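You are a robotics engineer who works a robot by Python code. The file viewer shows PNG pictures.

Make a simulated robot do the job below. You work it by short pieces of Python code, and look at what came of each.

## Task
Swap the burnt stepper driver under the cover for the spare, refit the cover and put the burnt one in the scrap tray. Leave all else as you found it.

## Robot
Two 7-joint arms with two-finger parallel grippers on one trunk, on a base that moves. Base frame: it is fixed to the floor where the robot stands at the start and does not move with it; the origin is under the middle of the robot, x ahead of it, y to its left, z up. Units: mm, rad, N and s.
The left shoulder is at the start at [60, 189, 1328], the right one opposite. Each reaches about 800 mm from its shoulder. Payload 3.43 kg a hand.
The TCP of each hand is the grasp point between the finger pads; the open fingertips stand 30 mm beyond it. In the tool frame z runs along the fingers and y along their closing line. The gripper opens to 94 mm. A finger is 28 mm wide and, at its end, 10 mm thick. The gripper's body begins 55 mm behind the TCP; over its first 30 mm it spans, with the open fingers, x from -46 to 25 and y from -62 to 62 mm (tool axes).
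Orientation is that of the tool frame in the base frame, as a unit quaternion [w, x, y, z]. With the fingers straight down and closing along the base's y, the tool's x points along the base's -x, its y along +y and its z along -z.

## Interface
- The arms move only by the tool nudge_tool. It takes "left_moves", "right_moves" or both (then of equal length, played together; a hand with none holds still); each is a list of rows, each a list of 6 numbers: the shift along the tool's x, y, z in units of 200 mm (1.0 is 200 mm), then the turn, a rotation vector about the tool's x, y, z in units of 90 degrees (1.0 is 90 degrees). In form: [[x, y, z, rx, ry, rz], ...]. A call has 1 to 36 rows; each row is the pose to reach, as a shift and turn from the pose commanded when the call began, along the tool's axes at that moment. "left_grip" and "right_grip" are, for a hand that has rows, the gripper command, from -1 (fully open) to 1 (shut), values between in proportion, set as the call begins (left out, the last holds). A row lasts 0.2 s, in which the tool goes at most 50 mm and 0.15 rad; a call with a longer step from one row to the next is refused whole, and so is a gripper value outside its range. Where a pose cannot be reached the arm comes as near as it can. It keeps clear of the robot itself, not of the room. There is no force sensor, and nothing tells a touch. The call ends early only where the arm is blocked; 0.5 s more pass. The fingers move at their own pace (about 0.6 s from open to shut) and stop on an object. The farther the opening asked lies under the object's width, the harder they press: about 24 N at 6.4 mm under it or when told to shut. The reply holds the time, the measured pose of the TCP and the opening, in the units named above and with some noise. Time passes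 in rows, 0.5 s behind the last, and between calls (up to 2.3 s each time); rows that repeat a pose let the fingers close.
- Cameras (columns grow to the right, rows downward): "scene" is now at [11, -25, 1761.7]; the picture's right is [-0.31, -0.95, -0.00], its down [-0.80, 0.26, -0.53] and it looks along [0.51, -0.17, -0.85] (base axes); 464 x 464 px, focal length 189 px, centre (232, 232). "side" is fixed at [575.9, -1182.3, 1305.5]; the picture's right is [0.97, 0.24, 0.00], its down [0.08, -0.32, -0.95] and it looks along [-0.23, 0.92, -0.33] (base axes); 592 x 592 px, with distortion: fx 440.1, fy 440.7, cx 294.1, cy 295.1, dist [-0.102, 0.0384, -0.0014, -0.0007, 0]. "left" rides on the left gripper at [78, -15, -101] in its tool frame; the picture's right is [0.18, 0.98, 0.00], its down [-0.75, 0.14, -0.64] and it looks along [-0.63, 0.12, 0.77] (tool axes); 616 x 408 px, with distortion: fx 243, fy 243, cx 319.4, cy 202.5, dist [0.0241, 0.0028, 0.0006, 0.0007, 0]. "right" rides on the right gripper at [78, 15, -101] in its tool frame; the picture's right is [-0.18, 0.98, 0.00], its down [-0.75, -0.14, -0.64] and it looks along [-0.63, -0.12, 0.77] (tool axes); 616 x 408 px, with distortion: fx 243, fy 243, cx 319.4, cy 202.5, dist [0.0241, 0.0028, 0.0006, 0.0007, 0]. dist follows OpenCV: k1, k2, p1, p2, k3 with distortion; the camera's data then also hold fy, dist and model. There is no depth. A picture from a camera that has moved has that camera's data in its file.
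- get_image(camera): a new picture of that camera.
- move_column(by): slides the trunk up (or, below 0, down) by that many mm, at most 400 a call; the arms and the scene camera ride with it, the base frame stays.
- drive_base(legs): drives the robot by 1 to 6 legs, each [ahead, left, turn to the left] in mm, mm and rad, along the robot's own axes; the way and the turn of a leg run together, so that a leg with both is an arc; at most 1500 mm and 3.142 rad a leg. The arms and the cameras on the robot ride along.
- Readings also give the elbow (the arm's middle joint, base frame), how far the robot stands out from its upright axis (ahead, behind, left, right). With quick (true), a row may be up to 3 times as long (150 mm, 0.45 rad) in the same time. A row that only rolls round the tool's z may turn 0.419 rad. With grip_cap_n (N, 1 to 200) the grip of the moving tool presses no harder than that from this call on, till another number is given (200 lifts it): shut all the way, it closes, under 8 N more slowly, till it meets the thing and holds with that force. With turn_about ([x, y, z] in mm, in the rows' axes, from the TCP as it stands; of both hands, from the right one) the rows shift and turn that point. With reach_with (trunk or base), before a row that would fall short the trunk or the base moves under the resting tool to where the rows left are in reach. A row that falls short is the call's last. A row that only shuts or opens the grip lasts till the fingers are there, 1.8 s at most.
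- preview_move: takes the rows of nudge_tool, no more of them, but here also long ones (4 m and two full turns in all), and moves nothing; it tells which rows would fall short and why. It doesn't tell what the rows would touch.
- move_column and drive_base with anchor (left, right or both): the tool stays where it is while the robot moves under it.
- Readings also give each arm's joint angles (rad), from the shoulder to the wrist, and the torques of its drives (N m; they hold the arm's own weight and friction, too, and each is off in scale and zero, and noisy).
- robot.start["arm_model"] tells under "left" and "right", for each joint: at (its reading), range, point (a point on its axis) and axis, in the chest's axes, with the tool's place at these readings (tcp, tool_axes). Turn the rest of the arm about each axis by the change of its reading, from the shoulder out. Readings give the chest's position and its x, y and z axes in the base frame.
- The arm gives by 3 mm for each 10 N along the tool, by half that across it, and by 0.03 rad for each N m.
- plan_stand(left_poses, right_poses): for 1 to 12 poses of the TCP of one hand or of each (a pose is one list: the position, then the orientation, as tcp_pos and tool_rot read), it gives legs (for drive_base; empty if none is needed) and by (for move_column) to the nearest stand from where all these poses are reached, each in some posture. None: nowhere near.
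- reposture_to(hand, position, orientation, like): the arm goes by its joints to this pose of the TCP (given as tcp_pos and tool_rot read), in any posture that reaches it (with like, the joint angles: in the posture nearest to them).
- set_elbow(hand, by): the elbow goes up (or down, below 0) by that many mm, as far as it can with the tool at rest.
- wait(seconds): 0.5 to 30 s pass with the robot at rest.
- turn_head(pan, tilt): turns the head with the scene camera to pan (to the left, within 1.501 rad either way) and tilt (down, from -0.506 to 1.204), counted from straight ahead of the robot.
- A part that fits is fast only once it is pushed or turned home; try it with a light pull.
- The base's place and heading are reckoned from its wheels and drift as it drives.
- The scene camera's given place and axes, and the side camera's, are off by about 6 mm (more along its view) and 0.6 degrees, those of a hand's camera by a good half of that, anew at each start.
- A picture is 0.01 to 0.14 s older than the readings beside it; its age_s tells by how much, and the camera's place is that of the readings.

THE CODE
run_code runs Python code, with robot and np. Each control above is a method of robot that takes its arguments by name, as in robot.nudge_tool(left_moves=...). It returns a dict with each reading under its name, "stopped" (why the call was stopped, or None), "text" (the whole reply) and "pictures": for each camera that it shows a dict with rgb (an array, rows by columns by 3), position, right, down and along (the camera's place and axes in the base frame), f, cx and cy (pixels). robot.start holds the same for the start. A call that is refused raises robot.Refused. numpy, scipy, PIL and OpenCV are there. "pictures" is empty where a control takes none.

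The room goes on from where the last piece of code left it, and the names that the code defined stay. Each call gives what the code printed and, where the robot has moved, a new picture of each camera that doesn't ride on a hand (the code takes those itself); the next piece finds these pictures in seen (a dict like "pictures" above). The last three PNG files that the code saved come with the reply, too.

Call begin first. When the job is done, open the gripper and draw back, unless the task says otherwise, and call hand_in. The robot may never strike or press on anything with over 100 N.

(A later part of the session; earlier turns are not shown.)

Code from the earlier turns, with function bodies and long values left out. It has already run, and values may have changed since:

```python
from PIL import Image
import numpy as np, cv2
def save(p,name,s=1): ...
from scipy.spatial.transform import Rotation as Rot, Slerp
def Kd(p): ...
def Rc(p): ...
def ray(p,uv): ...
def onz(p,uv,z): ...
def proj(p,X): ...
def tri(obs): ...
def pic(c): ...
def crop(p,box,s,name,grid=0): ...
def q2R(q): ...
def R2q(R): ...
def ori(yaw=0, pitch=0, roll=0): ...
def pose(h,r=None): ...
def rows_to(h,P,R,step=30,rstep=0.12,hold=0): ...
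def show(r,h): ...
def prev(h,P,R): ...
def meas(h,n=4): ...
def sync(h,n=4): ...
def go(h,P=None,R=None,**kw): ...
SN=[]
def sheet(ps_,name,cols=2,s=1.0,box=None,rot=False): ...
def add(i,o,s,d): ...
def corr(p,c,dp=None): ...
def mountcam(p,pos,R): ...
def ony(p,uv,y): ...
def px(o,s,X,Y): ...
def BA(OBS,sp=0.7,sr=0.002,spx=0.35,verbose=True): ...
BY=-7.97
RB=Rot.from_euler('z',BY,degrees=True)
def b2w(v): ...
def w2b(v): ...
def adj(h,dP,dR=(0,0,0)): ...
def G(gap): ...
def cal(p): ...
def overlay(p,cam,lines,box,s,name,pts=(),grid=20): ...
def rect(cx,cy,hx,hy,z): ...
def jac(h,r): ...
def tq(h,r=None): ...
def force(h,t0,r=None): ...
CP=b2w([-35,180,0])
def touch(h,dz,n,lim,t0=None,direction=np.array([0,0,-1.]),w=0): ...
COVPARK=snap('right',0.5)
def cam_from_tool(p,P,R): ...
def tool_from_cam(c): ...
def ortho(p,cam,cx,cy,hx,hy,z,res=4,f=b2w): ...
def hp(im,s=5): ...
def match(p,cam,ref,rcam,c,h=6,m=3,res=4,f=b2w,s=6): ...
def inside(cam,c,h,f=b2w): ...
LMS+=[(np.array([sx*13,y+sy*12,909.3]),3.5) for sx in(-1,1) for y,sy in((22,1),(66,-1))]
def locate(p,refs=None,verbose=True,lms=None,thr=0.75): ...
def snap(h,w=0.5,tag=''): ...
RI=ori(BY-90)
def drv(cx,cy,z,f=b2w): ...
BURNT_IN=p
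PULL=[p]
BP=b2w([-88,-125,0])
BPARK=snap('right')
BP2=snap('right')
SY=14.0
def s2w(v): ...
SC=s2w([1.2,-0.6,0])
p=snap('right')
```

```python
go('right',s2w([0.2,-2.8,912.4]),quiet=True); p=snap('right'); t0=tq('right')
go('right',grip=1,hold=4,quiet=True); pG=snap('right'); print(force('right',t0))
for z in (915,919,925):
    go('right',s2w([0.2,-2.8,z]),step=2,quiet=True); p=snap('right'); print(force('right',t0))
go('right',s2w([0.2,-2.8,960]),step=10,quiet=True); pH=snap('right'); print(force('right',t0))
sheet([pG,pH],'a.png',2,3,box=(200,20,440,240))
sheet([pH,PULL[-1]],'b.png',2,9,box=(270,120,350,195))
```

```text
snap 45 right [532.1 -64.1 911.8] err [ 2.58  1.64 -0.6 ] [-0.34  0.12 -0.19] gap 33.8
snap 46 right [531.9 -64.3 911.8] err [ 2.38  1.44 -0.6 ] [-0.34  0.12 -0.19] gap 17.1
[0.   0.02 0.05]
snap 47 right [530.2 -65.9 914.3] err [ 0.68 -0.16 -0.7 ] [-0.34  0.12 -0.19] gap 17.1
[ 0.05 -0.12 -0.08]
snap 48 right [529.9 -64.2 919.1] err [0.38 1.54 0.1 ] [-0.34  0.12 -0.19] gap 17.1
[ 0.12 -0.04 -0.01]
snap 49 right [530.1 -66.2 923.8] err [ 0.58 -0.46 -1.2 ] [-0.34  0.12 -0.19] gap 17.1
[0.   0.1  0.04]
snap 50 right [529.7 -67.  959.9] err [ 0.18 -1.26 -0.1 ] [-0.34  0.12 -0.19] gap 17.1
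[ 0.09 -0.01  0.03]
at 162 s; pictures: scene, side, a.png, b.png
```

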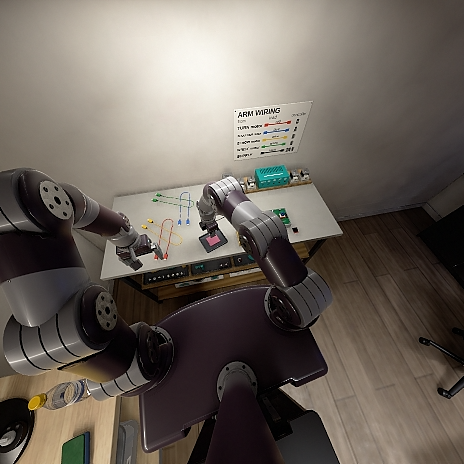

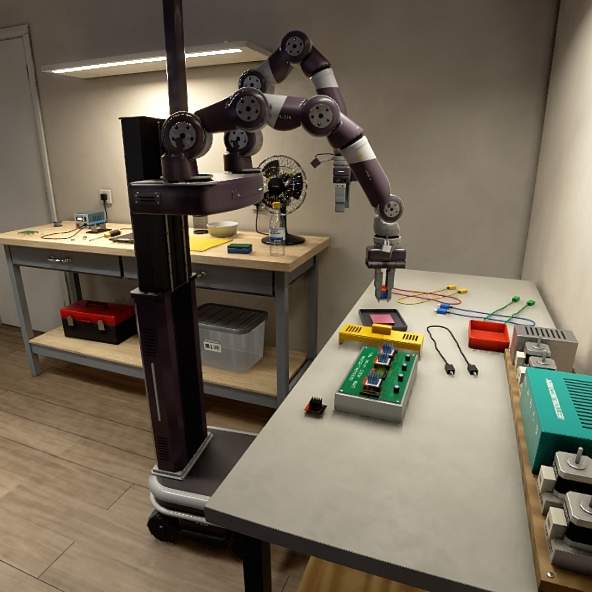

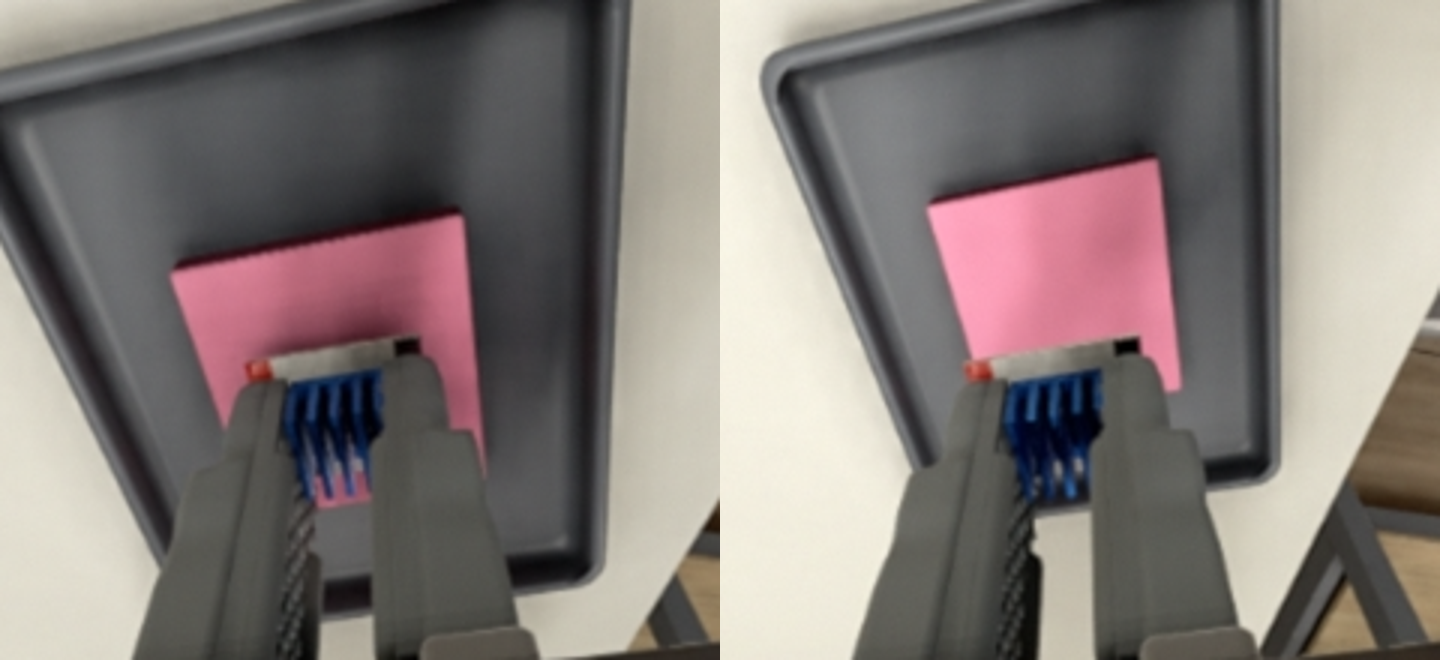

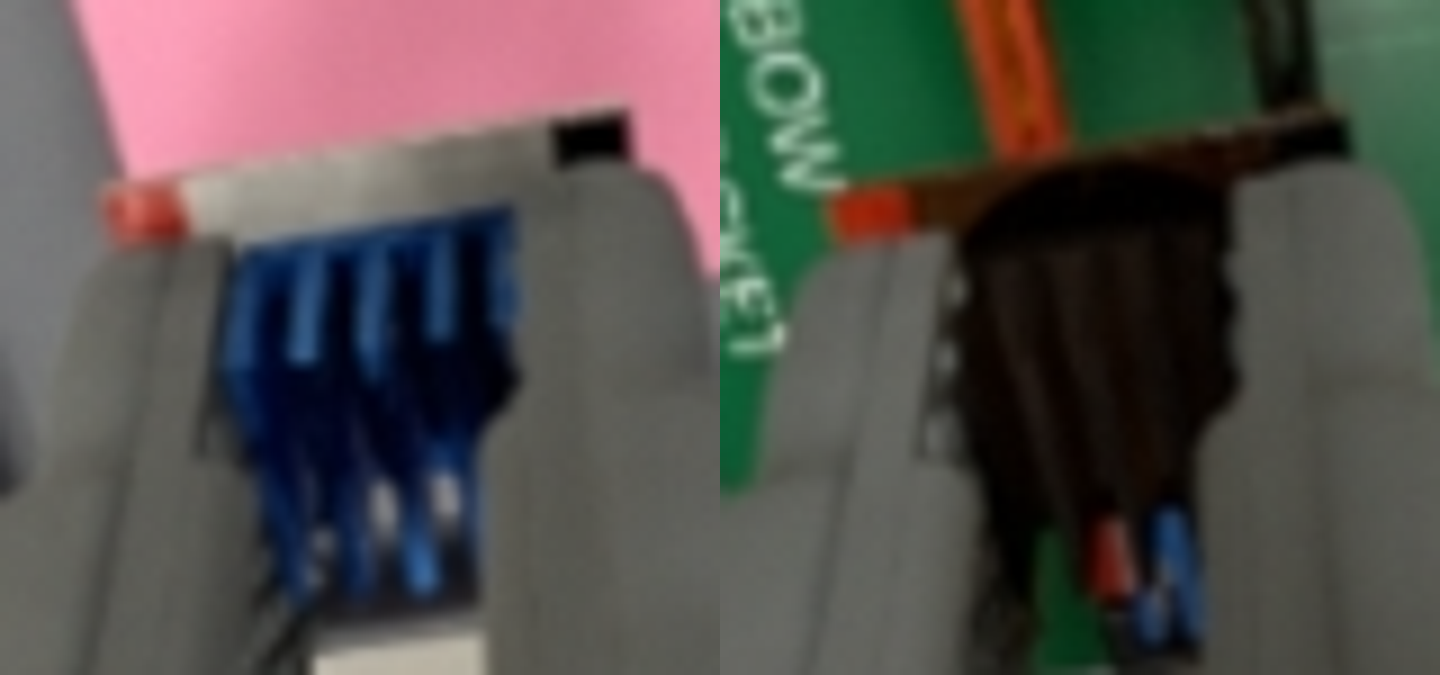

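```python
go('right',s2w([0.2,-2.8,1010]),quiet=True)
go('right',[540,-250,1020],ori(0),quiet=True)
go('right',b2w([0,-24,1010]),RI,quiet=True)
go('right',b2w([0,-24,960]),step=10,quiet=True); p=snap('right'); locate(p)
go('right',b2w([0,-24,953]),step=3,quiet=True); p=snap('right'); locate(p)
sheet([p,PULL[5]],'a.png',2,8,box=(270,105,360,195))
print(w2b(PULL[5]['vP']),w2b(BURNT_IN['vP']))
```

```text
snap 51 right [ 544.5 -440.5  960.5] err [-0.07 -0.23  0.5 ] [ 0.16 -0.01 -0.06] gap 17.1
loc n 23 med 0.12 tool(b) [  0.25 -24.5  960.46] vs cmd [ 0.25 -0.5   0.46] rot(b) [0.05 0.08 0.  ]
snap 52 right [ 544.5 -442.6  953.3] err [-0.07 -2.33  0.3 ] [ 0.16 -0.01 -0.06] gap 17.1
loc n 23 med 0.1 tool(b) [  0.36 -24.96 953.23] vs cmd [ 0.36 -0.96  0.23] rot(b) [0.08 0.14 0.01]
[  0.2  -24.76 952.36] [  0.37 -24.81 941.08]
at 174 s; pictures: scene, side, a.png
```

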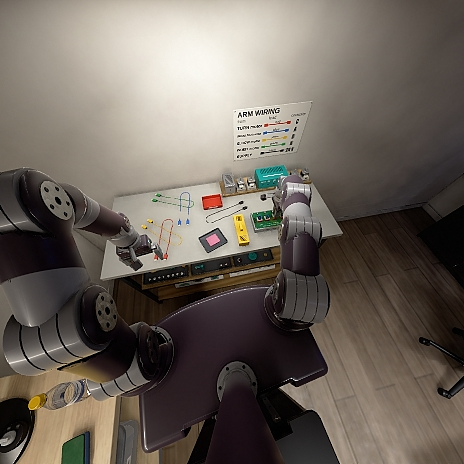

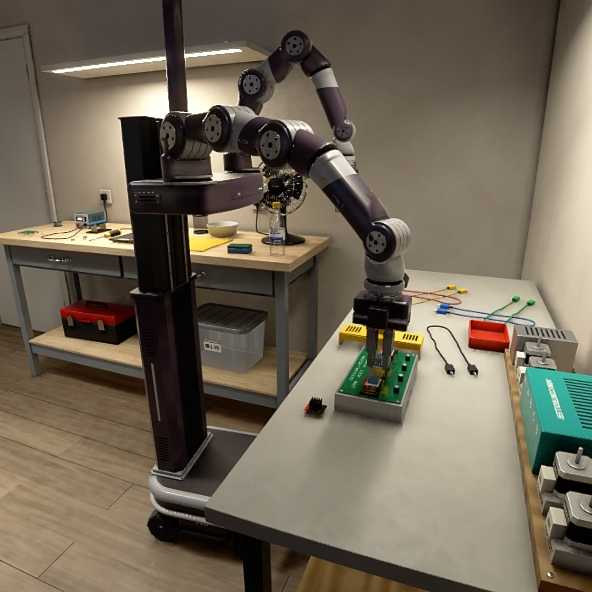

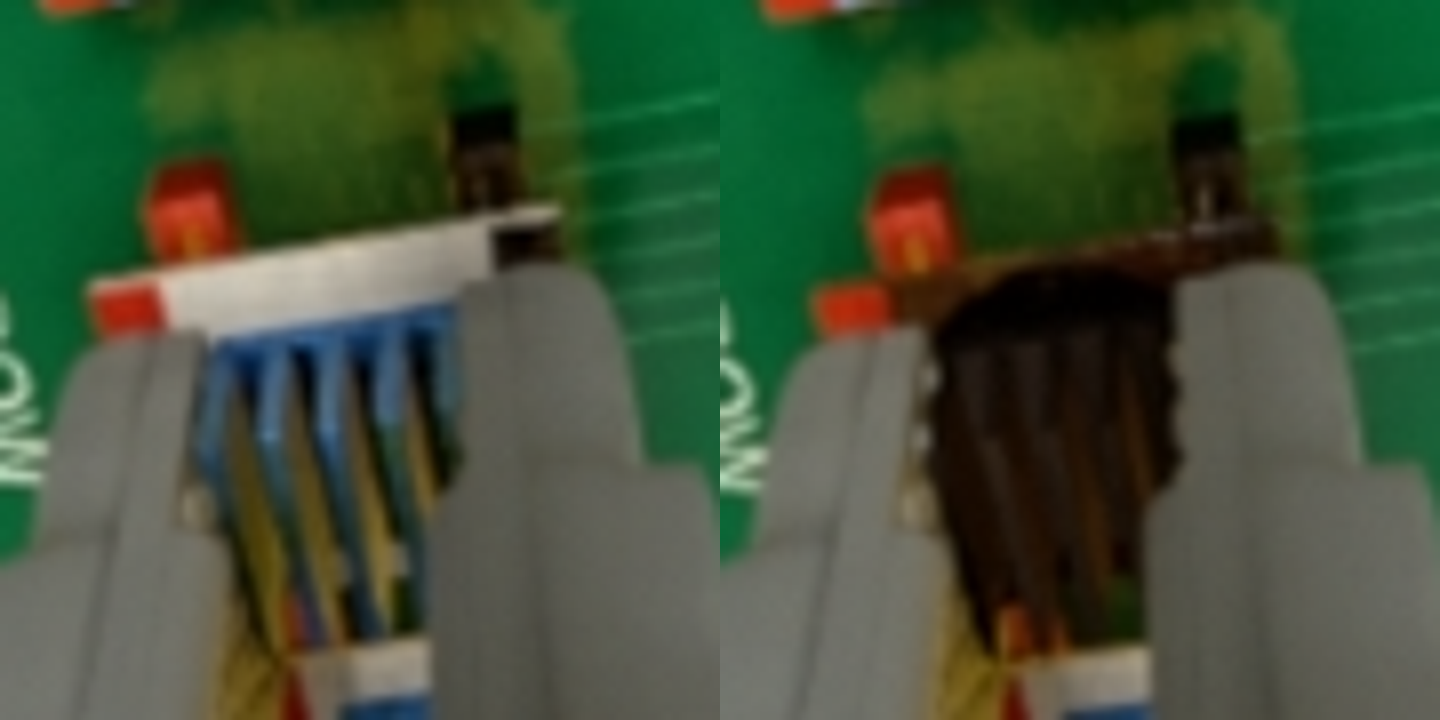

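```python
go('right',b2w([0,-24,949]),step=2,quiet=True); p=snap('right'); locate(p); t0=tq('right'); TI=t0
INS=[]
for z in (947,945.5,944,942.5,941):
    go('right',b2w([0,-24,z]),step=2,quiet=True); p=snap('right'); locate(p); F=force('right',t0); print('   z',z,'F',RB.inv().apply(F)); INS.append(p)
    if np.linalg.norm(F)>4: break
sheet([p,BURNT_IN],'a.png',2,8,box=(270,105,360,195))
```

```text
snap 53 right [ 543.7 -439.9  949.8] err [-0.87  0.37  0.8 ] [ 0.16 -0.01 -0.06] gap 17.1
loc n 23 med 0.09 tool(b) [  0.22 -24.88 949.18] vs cmd [ 0.22 -0.88  0.18] rot(b) [0.04 0.12 0.  ]
snap 54 right [ 545.3 -440.8  947. ] err [ 0.73 -0.53 -0.  ] [ 0.16 -0.01 -0.06] gap 17.1
loc n 23 med 0.09 tool(b) [  0.61 -25.45 946.69] vs cmd [ 0.61 -1.45 -0.31] rot(b) [0.07 0.1  0.01]
   z 947 F [ 0.05  0.02 -0.07]
snap 55 right [ 544.1 -441.1  945.4] err [-0.47 -0.83 -0.1 ] [ 0.    0.   -0.06] gap 17.1
loc n 23 med 0.1 tool(b) [  0.23 -24.92 945.35] vs cmd [ 0.23 -0.92 -0.15] rot(b) [0.04 0.12 0.02]
   z 945.5 F [ 0.05  0.37 -0.35]
snap 56 right [ 543.1 -441.3  944.8] err [-1.47 -1.03  0.8 ] [ 0.09  0.08 -0.06] gap 17.1
loc n 22 med 0.1 tool(b) [  0.58 -25.13 943.96] vs cmd [ 0.58 -1.13 -0.04] rot(b) [-0.    0.14  0.06]
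   z 944 F [ 0.91  2.44 -0.72]
snap 57 right [ 544.1 -441.1  942.7] err [-0.47 -0.83  0.2 ] [ 0.    0.   -0.06] gap 17.1
loc n 22 med 0.13 tool(b) [  0.3  -25.13 942.51] vs cmd [ 0.3  -1.13  0.01] rot(b) [0.02 0.15 0.05]
   z 942.5 F [ 0.02  2.78 -0.36]
snap 58 right [ 545.9 -440.9  940.6] err [ 1.33 -0.63 -0.4 ] [ 0.09  0.08 -0.06] gap 17.1
loc n 23 med 0.15 tool(b) [  0.65 -25.15 940.89] vs cmd [ 0.65 -1.15 -0.11] rot(b) [0.03 0.19 0.05]
   z 941 F [0.69 2.02 0.06]
at 180 s; pictures: scene, side, a.png
```

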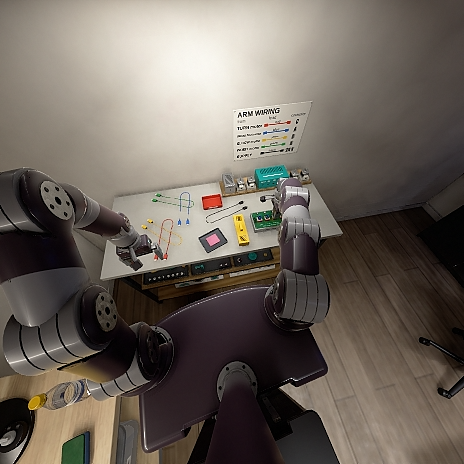

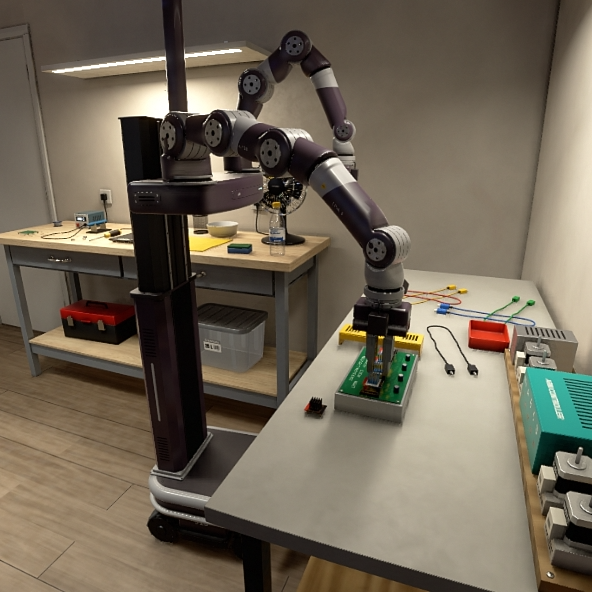

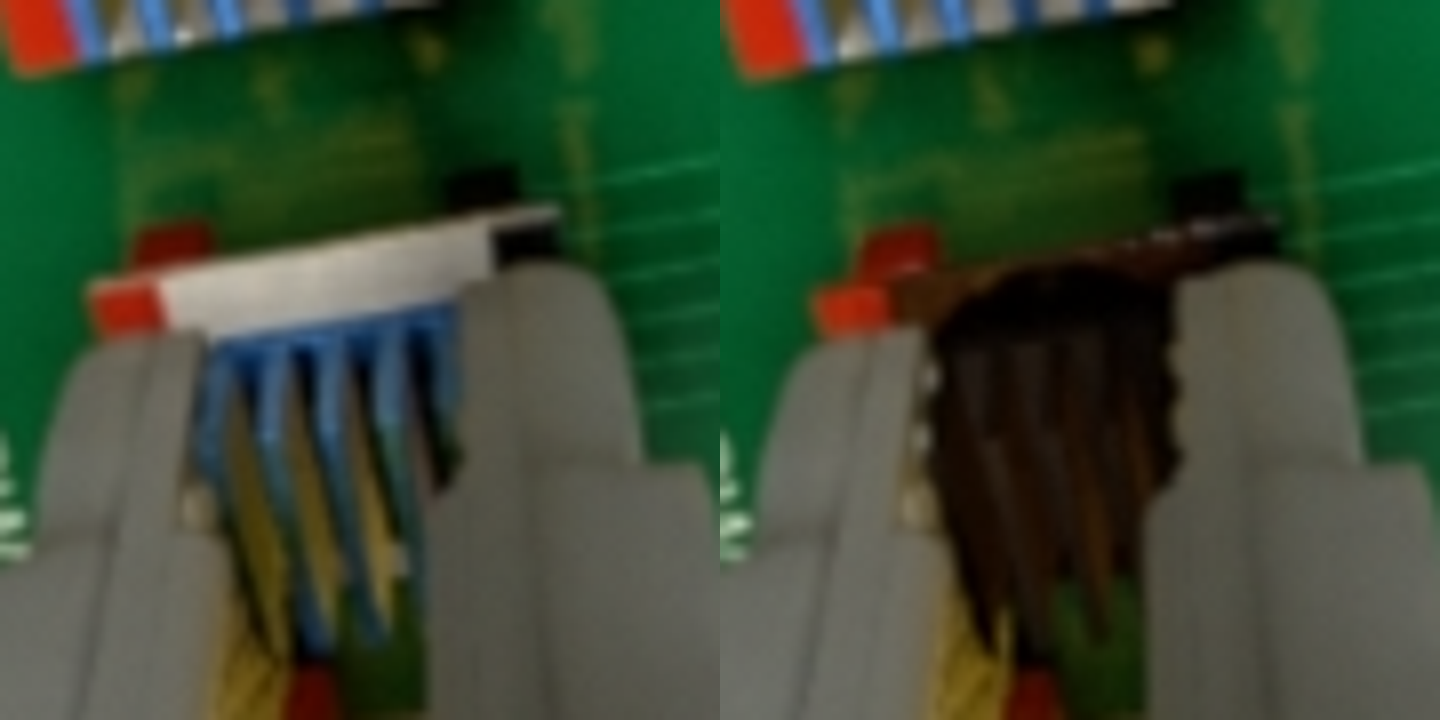

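```python
for z in (940,938.5,937,935.5,934,932.5):
    go('right',b2w([-0.1,-24.4,z]),step=2,quiet=True); p=snap('right'); locate(p); F=force('right',t0); print('   z',z,'F',RB.inv().apply(F)); INS.append(p)
    if np.linalg.norm(F)>17: break
sheet([p,BURNT_IN],'a.png',2,8,box=(270,105,360,195))
```

```text
snap 59 right [ 543.8 -441.3  939.7] err [-0.62 -0.65 -0.3 ] [ 0.16 -0.01 -0.06] gap 17.1
loc n 23 med 0.13 tool(b) [  0.33 -25.55 940.11] vs cmd [ 0.43 -1.15  0.11] rot(b) [0.17 0.13 0.03]
   z 940 F [ 1.47  1.86 -1.38]
snap 60 right [ 543.8 -441.3  939.7] err [-0.62 -0.65  1.2 ] [ 0.16 -0.01 -0.06] gap 17.1
loc n 23 med 0.14 tool(b) [  0.3  -25.53 940.1 ] vs cmd [ 0.4  -1.13  1.6 ] rot(b) [0.14 0.09 0.02]
   z 938.5 F [ 0.29  2.39 -3.19]
snap 61 right [ 543.8 -441.3  939.7] err [-0.62 -0.65  2.7 ] [ 0.16 -0.01 -0.06] gap 17.1
loc n 23 med 0.14 tool(b) [  0.3  -25.52 940.08] vs cmd [ 0.4  -1.12  3.08] rot(b) [0.13 0.09 0.02]
   z 937 F [ 0.48  2.86 -4.59]
snap 62 right [ 543.8 -441.3  939.7] err [-0.62 -0.65  4.2 ] [ 0.16 -0.01 -0.22] gap 17.1
loc n 23 med 0.14 tool(b) [  0.32 -25.52 940.1 ] vs cmd [ 0.42 -1.12  4.6 ] rot(b) [ 0.12  0.1  -0.01]
   z 935.5 F [ 1.85  2.53 -8.46]
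snap 63 right [ 543.8 -441.3  939.7] err [-0.62 -0.65  5.7 ] [ 0.08 -0.09 -0.06] gap 17.1
loc n 23 med 0.15 tool(b) [  0.33 -25.52 940.09] vs cmd [ 0.43 -1.12  6.09] rot(b) [0.08 0.09 0.02]
   z 934 F [  2.78   3.23 -11.94]
snap 64 right [ 543.8 -441.3  939.7] err [-0.62 -0.65  7.2 ] [-0.01 -0.16 -0.06] gap 17.1
loc n 23 med 0.12 tool(b) [  0.32 -25.52 940.08] vs cmd [ 0.42 -1.12  7.58] rot(b) [0.05 0.08 0.02]
   z 932.5 F [  3.33   3.25 -13.97]
at 186 s; pictures: scene, side, a.png
```

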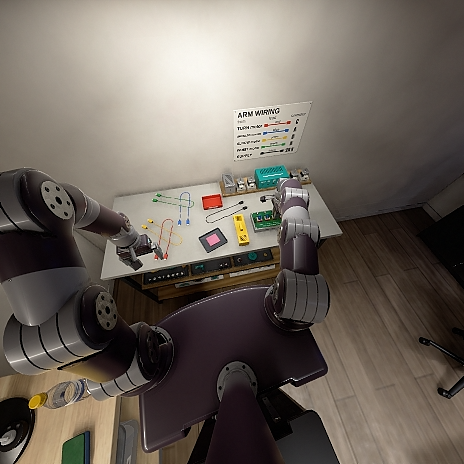

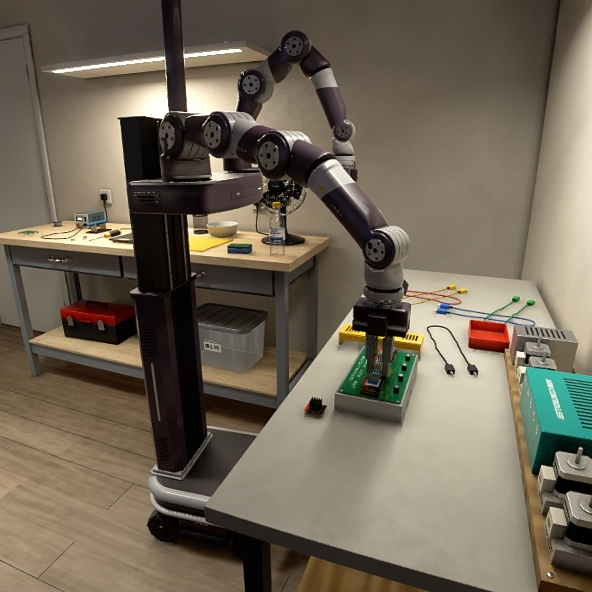

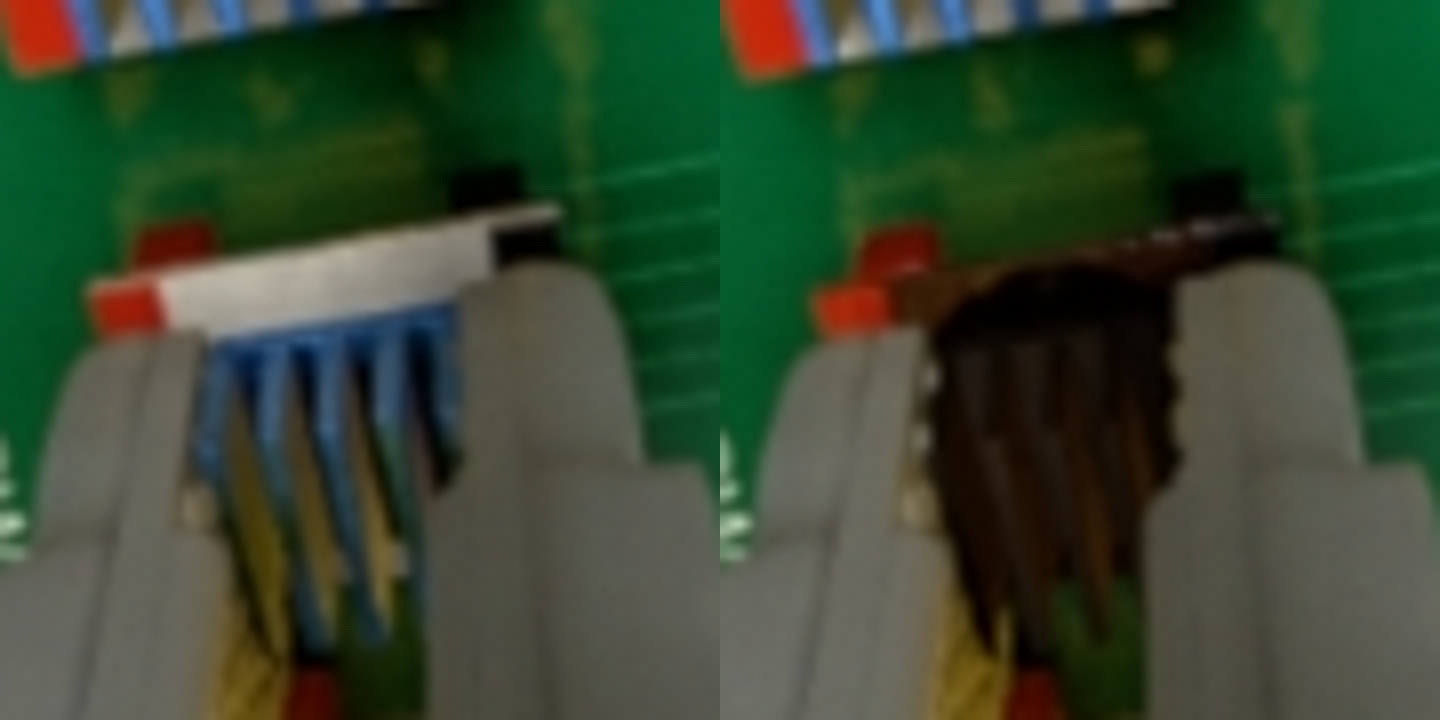

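```python
for z in (937,940,941,941.7):
    go('right',b2w([-0.1,-24.5,z]),step=2,quiet=True); p=snap('right'); locate(p); F=force('right',t0); print('   z',z,'F',RB.inv().apply(F))
```

```text
snap 65 right [ 543.8 -441.3  939.7] err [-0.6  -0.55  2.7 ] [ 0.    0.   -0.06] gap 17.1
loc n 22 med 0.14 tool(b) [  0.33 -25.49 940.05] vs cmd [ 0.43 -0.99  3.05] rot(b) [-0.    0.12  0.02]
   z 937 F [ 1.29  2.19 -6.25]
snap 66 right [ 543.8 -441.3  939.7] err [-0.6  -0.55 -0.3 ] [ 0.16 -0.01 -0.06] gap 17.1
loc n 22 med 0.13 tool(b) [  0.31 -25.54 940.06] vs cmd [ 0.41 -1.04  0.06] rot(b) [0.07 0.12 0.01]
   z 940 F [-1.35 -0.49 -1.01]
snap 67 right [ 543.9 -441.3  939.7] err [-0.5  -0.55 -1.3 ] [ 0.09  0.08 -0.06] gap 17.1
loc n 23 med 0.13 tool(b) [  0.35 -25.53 940.1 ] vs cmd [ 0.45 -1.03 -0.9 ] rot(b) [0.06 0.17 0.01]
   z 941 F [1.16 1.05 1.23]
snap 68 right [ 543.8 -441.3  939.7] err [-0.6  -0.55 -2.  ] [ 0.    0.   -0.06] gap 17.1
loc n 22 med 0.14 tool(b) [  0.34 -25.5  940.08] vs cmd [ 0.44 -1.   -1.62] rot(b) [0.01 0.16 0.01]
   z 941.7 F [-0.38  1.94  4.03]
at 190 s; pictures: scene, side
```

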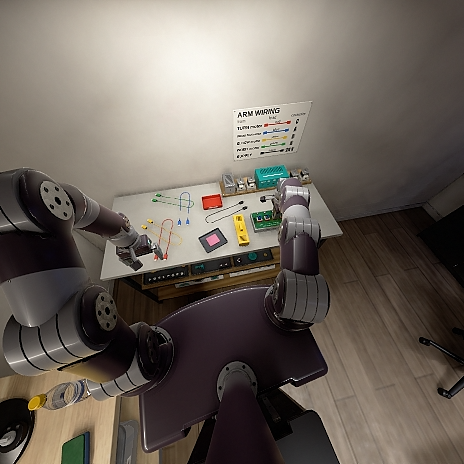

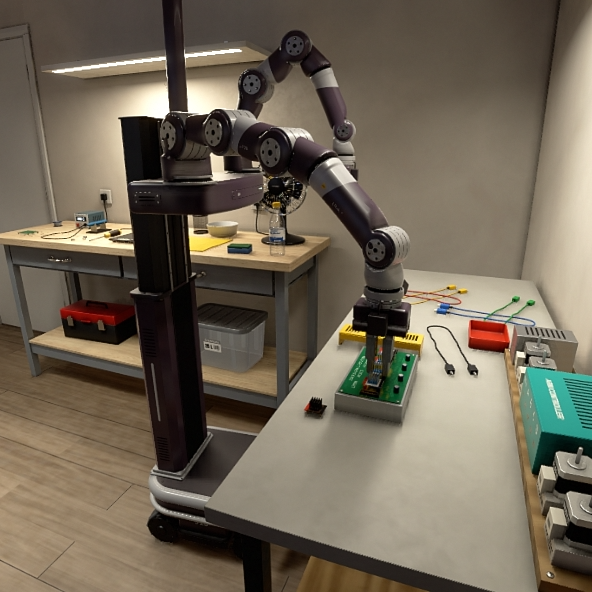

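```python
go('right',b2w([-0.1,-24.6,936]),step=2,quiet=True)
go('right',b2w([-0.1,-24.7,939.6]),step=2,quiet=True)
go('right',grip=G(34),hold=3,quiet=True)
go('right',b2w([0,-24.7,985]),step=10,quiet=True); p=snap('right'); locate(p)
overlay(p,p['cam'],drv(0,-22,909.3)+drv(0,22,909.3),(240,20,400,200),6,'a.png')
go('right',b2w([-50,-10,990]),ori(BY),grip=-1,quiet=True)
go('right',b2w([-95,-10,960]),ori(BY,15),quiet=True); p=snap('right'); locate(p,refs=[21,20,0])
overlay(p,p['cam'],[l for y in(-66,-22,22,66) for l in drv(0,y,909.3)],(225,150,435,270),7,'b.png')
crop(p,(225,150,435,270),7,'c.png')
```

```text
snap 69 right [ 544.  -442.9  986.1] err [-0.48 -1.94  1.1 ] [ 0.09  0.08 -0.06] gap 34.1
loc n 20 med 0.07 tool(b) [  0.39 -25.17 985.48] vs cmd [ 0.39 -0.47  0.48] rot(b) [-0.03  0.    0.03]
snap 70 right [ 452.7 -412.7  961.3] err [0.27 0.53 1.3 ] [-0.18 -0.08 -0.38] gap 94.0
loc n 18 med 0.14 tool(b) [-94.17 -10.95 960.54] vs cmd [ 0.83 -0.95  0.54] rot(b) [ 0.14  0.09 -0.06]
at 199 s; pictures: scene, side, a.png, b.png, c.png
```

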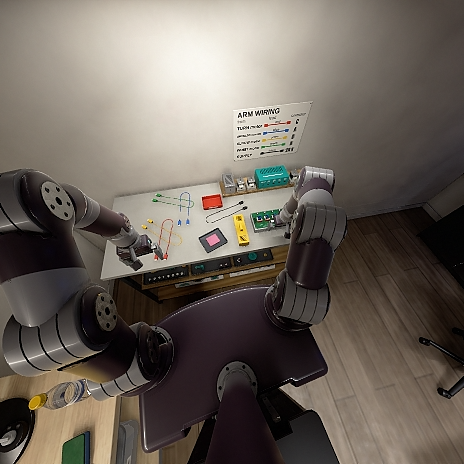

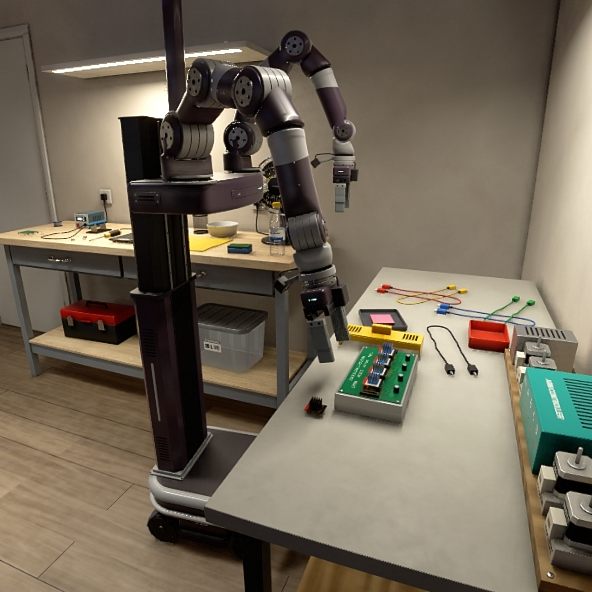

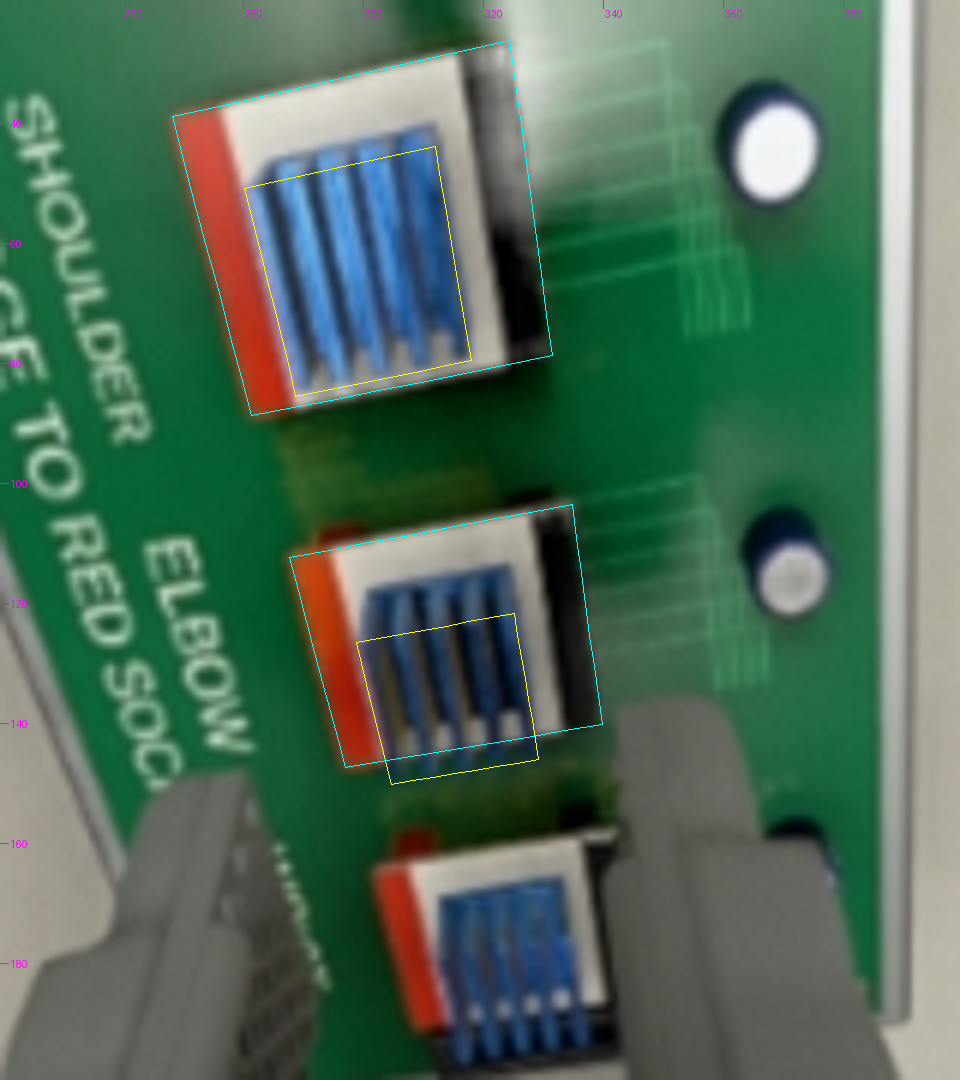

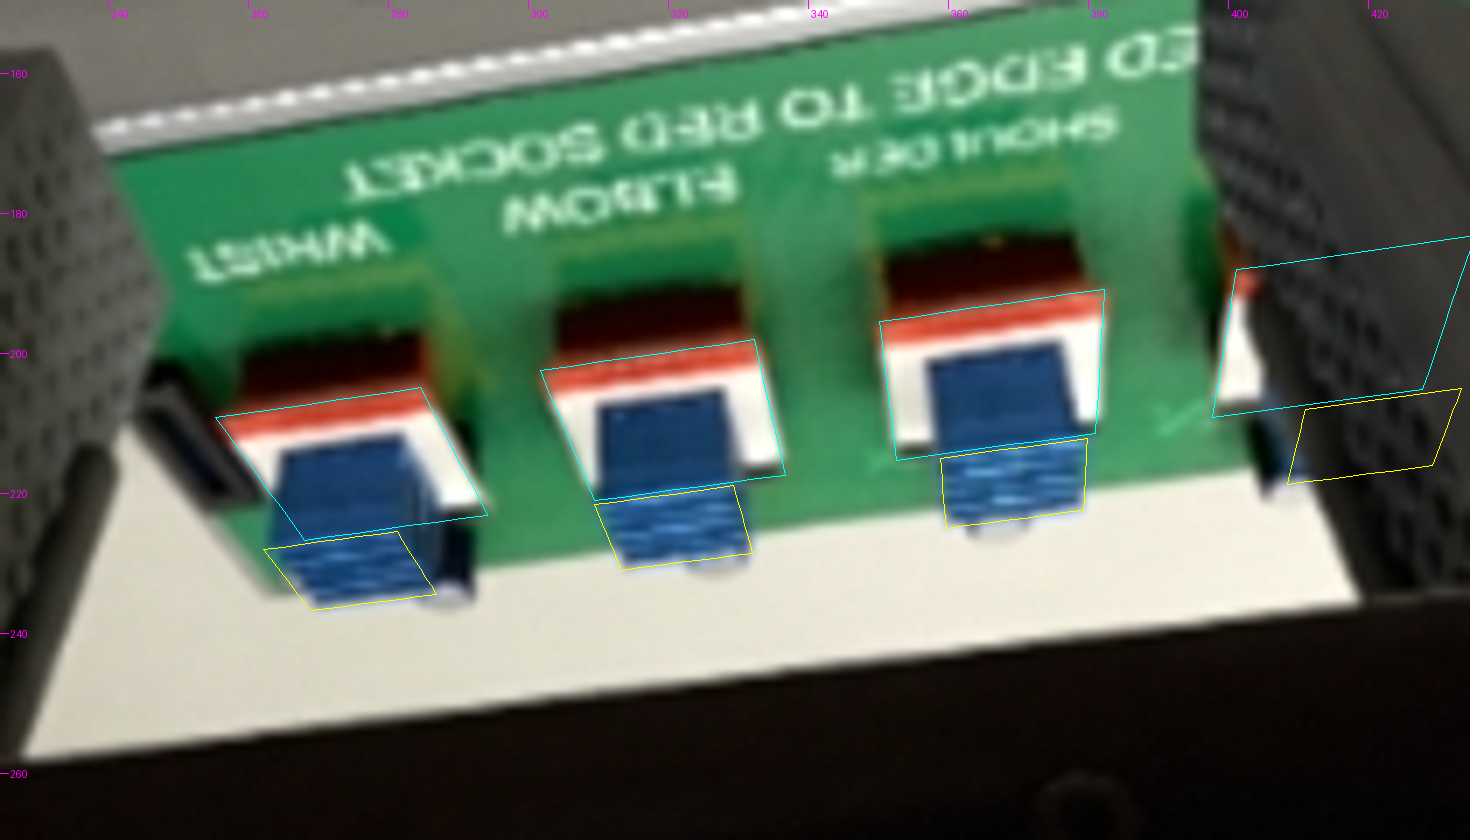

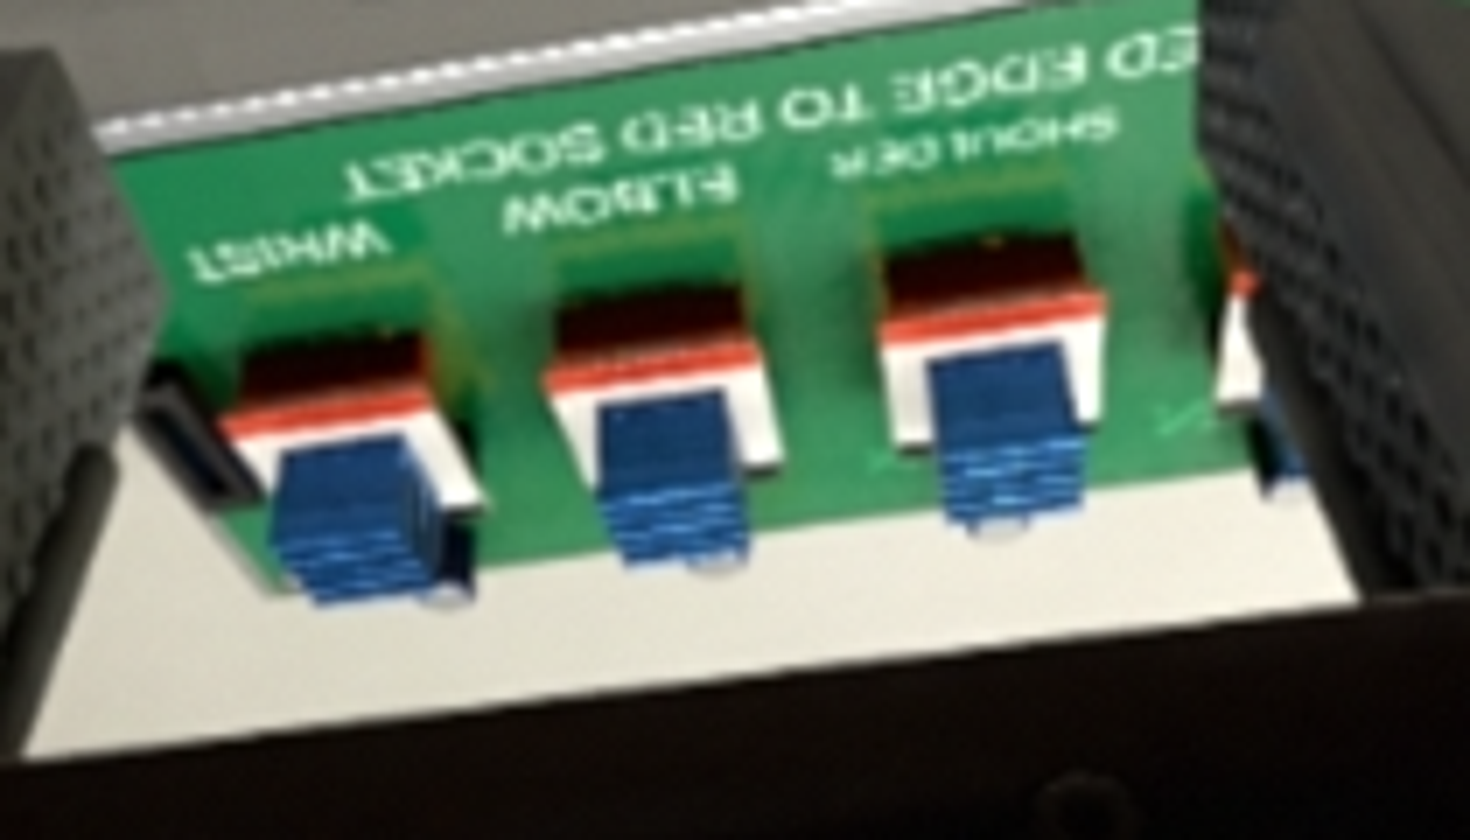

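```python
go('right',b2w([-70,20,1010]),ori(BY),grip=G(40),quiet=True)
go('right',CP+[0,0,990],quiet=True)
go('right',CP+[0,0,950],step=12,quiet=True)
go('right',CP+[0,0,929.8],step=7,quiet=True); p=snap('right')
def imshift(a,b,box):
    x0,y0,x1,y1=box; A=cv2.cvtColor(a['rgb'],cv2.COLOR_RGB2GRAY).astype(np.float32); B=cv2.cvtColor(b['rgb'],cv2.COLOR_RGB2GRAY).astype(np.float32)
    m=6; C=cv2.matchTemplate(A[y0-m:y1+m,x0-m:x1+m],B[y0:y1,x0:x1],cv2.TM_CCOEFF_NORMED); i,j=np.unravel_index(C.argmax(),C.shape)
    if i in(0,2*m) or j in(0,2*m): return (j-m,i-m,C.max())
    di=.5*(C[i-1,j]-C[i+1,j])/(C[i-1,j]-2*C[i,j]+C[i+1,j]); dj=.5*(C[i,j-1]-C[i,j+1])/(C[i,j-1]-2*C[i,j]+C[i,j+1])
    return np.array([j+dj-m,i+di-m,C.max()])
print(imshift(p,COVPARK,(245,55,275,90)),imshift(p,COVPARK,(315,45,345,80)))
sheet([p,COVPARK],'a.png',2,3,box=(200,0,440,260))
```

```text
snap 71 right [ 538.8 -234.3  931.1] err [ 0.6  -0.91  1.3 ] [ 0.    0.   -0.18] gap 40.3
[ 0.08 -1.81  0.99] [ 0.71 -1.88  0.99]
at 205 s; pictures: scene, side, a.png
```

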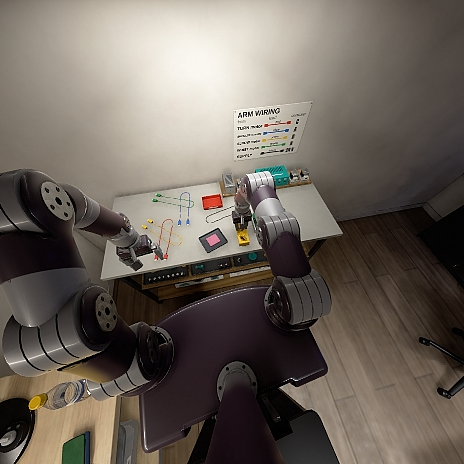

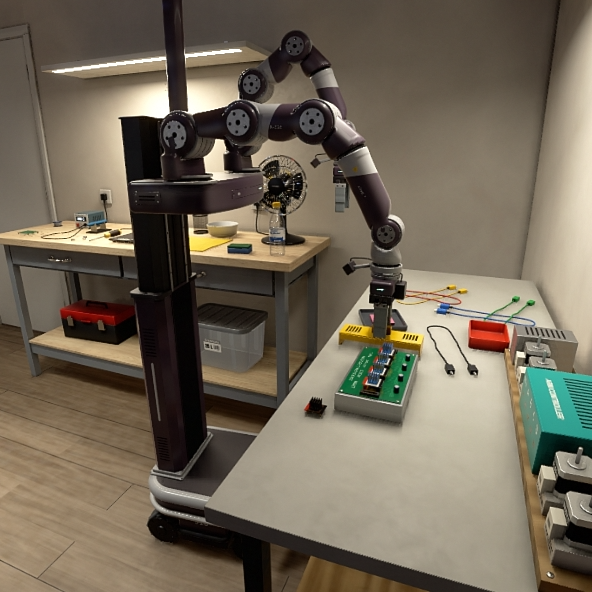

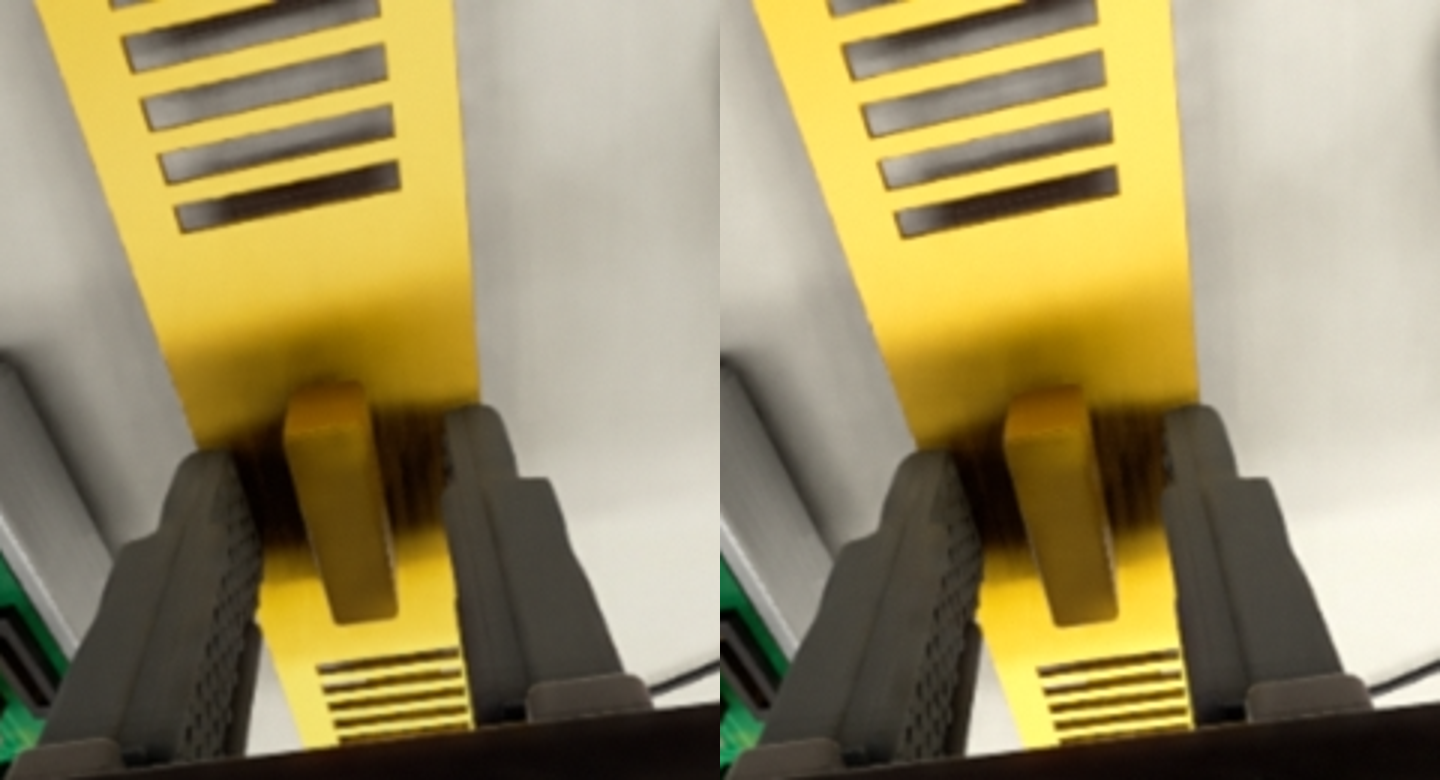

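```python
go('right',CP+RB.apply([-0.5,0,0])+[0,0,929.6],quiet=True)
go('right',grip=1,hold=4,quiet=True); p=snap('right')
go('right',CP+[0,0,1045],step=15,quiet=True)
go('right',b2w([-10,100,1050]),ori(BY-45),quiet=True)
go('right',b2w([0,0,1040]),RI,quiet=True)
go('right',b2w([0,0,1010]),step=10,quiet=True); pc=snap('right')
BL=[(c,h) for c,h in LMS if abs(c[0])>32]
for i in (9,10,11,12,13,14,15): locate(SN[i],refs=[5,25],lms=BL)
locate(pc,refs=[15,5,25],lms=BL)
CL=[(np.array([sx*17,y,935.95]),4) for sx in(-1,1) for y in(52,59,66,73)]+[(np.array([0,y,935.95]),2.5) for y in ()]
def target(p,ref=11):
    q=dict(p); q['cP'],q['cR']=SN[ref]['vP'],SN[ref]['vR']; return locate(q,refs=[ref],lms=CL,thr=0.6)
print('target'); TP,TR=target(pc)
for box in [(245,55,275,90),(315,45,345,80),(232,8,250,40),(312,8,335,35),(295,126,322,150)]: print(imshift(pc,SN[15],box))
sheet([pc,SN[15]],'a.png',2,3,box=(180,0,430,260))
```

```text
snap 72 right [ 540.5 -233.   930.5] err [2.8  0.32 0.9 ] [ 0.    0.   -0.18] gap 13.2
snap 73 right [ 547.6 -416.2 1010.5] err [-0.3  0.3  0.5] [-0.1  -0.24 -0.06] gap 13.2
loc n 10 med 0.13 tool(b) [ -0.33  -0.53 994.85] vs cmd [ 0.27 -1.03 -0.2 ] rot(b) [-0.04  0.   -0.07]
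loc n 8 med 0.12 tool(b) [ -0.62  -0.39 967.82] vs cmd [-0.01  0.3  -0.05] rot(b) [-0.    0.02 -0.12]
loc n 12 med 0.06 tool(b) [  0.03  -0.16 967.55] vs cmd [-0.72 -0.02 -0.29] rot(b) [ 0.03 -0.03  0.05]
loc n 10 med 0.13 tool(b) [ -0.49  -0.63 971.22] vs cmd [-0.92  0.71  0.24] rot(b) [0.04 0.02 0.04]
loc n 12 med 0.13 tool(b) [ -0.17  -1.13 974.94] vs cmd [0.2  0.11 0.33] rot(b) [ 0.01 -0.08 -0.02]
loc n 5 med 0.1 tool(b) [  0.14  -0.59 979.22] vs cmd [ 0.1   0.75 -0.06] rot(b) [-0.   -0.02  0.09]
loc n 5 med 0.1 tool(b) [   0.28   -0.31 1000.  ] vs cmd [-1.17  0.65 -0.26] rot(b) [-0.01  0.02  0.01]
loc n 9 med 0.16 tool(b) [   0.64   -0.26 1010.35] vs cmd [ 0.64 -0.26  0.35] rot(b) [-0.14  0.41  0.07]
target
loc n 7 med 0.44 tool(b) [ -0.12  -1.24 965.34] vs cmd [-0.14 -1.07 -2.21] rot(b) [-0.04 -0.01  0.04]
[-0.72 -1.78  0.97]
[ 0.07 -1.92  1.  ]
[-1.07 -2.42  0.8 ]
[ 0.43 -2.54  0.94]
[ 0.06 -0.72  0.99]
at 216 s; pictures: scene, side, a.png
```

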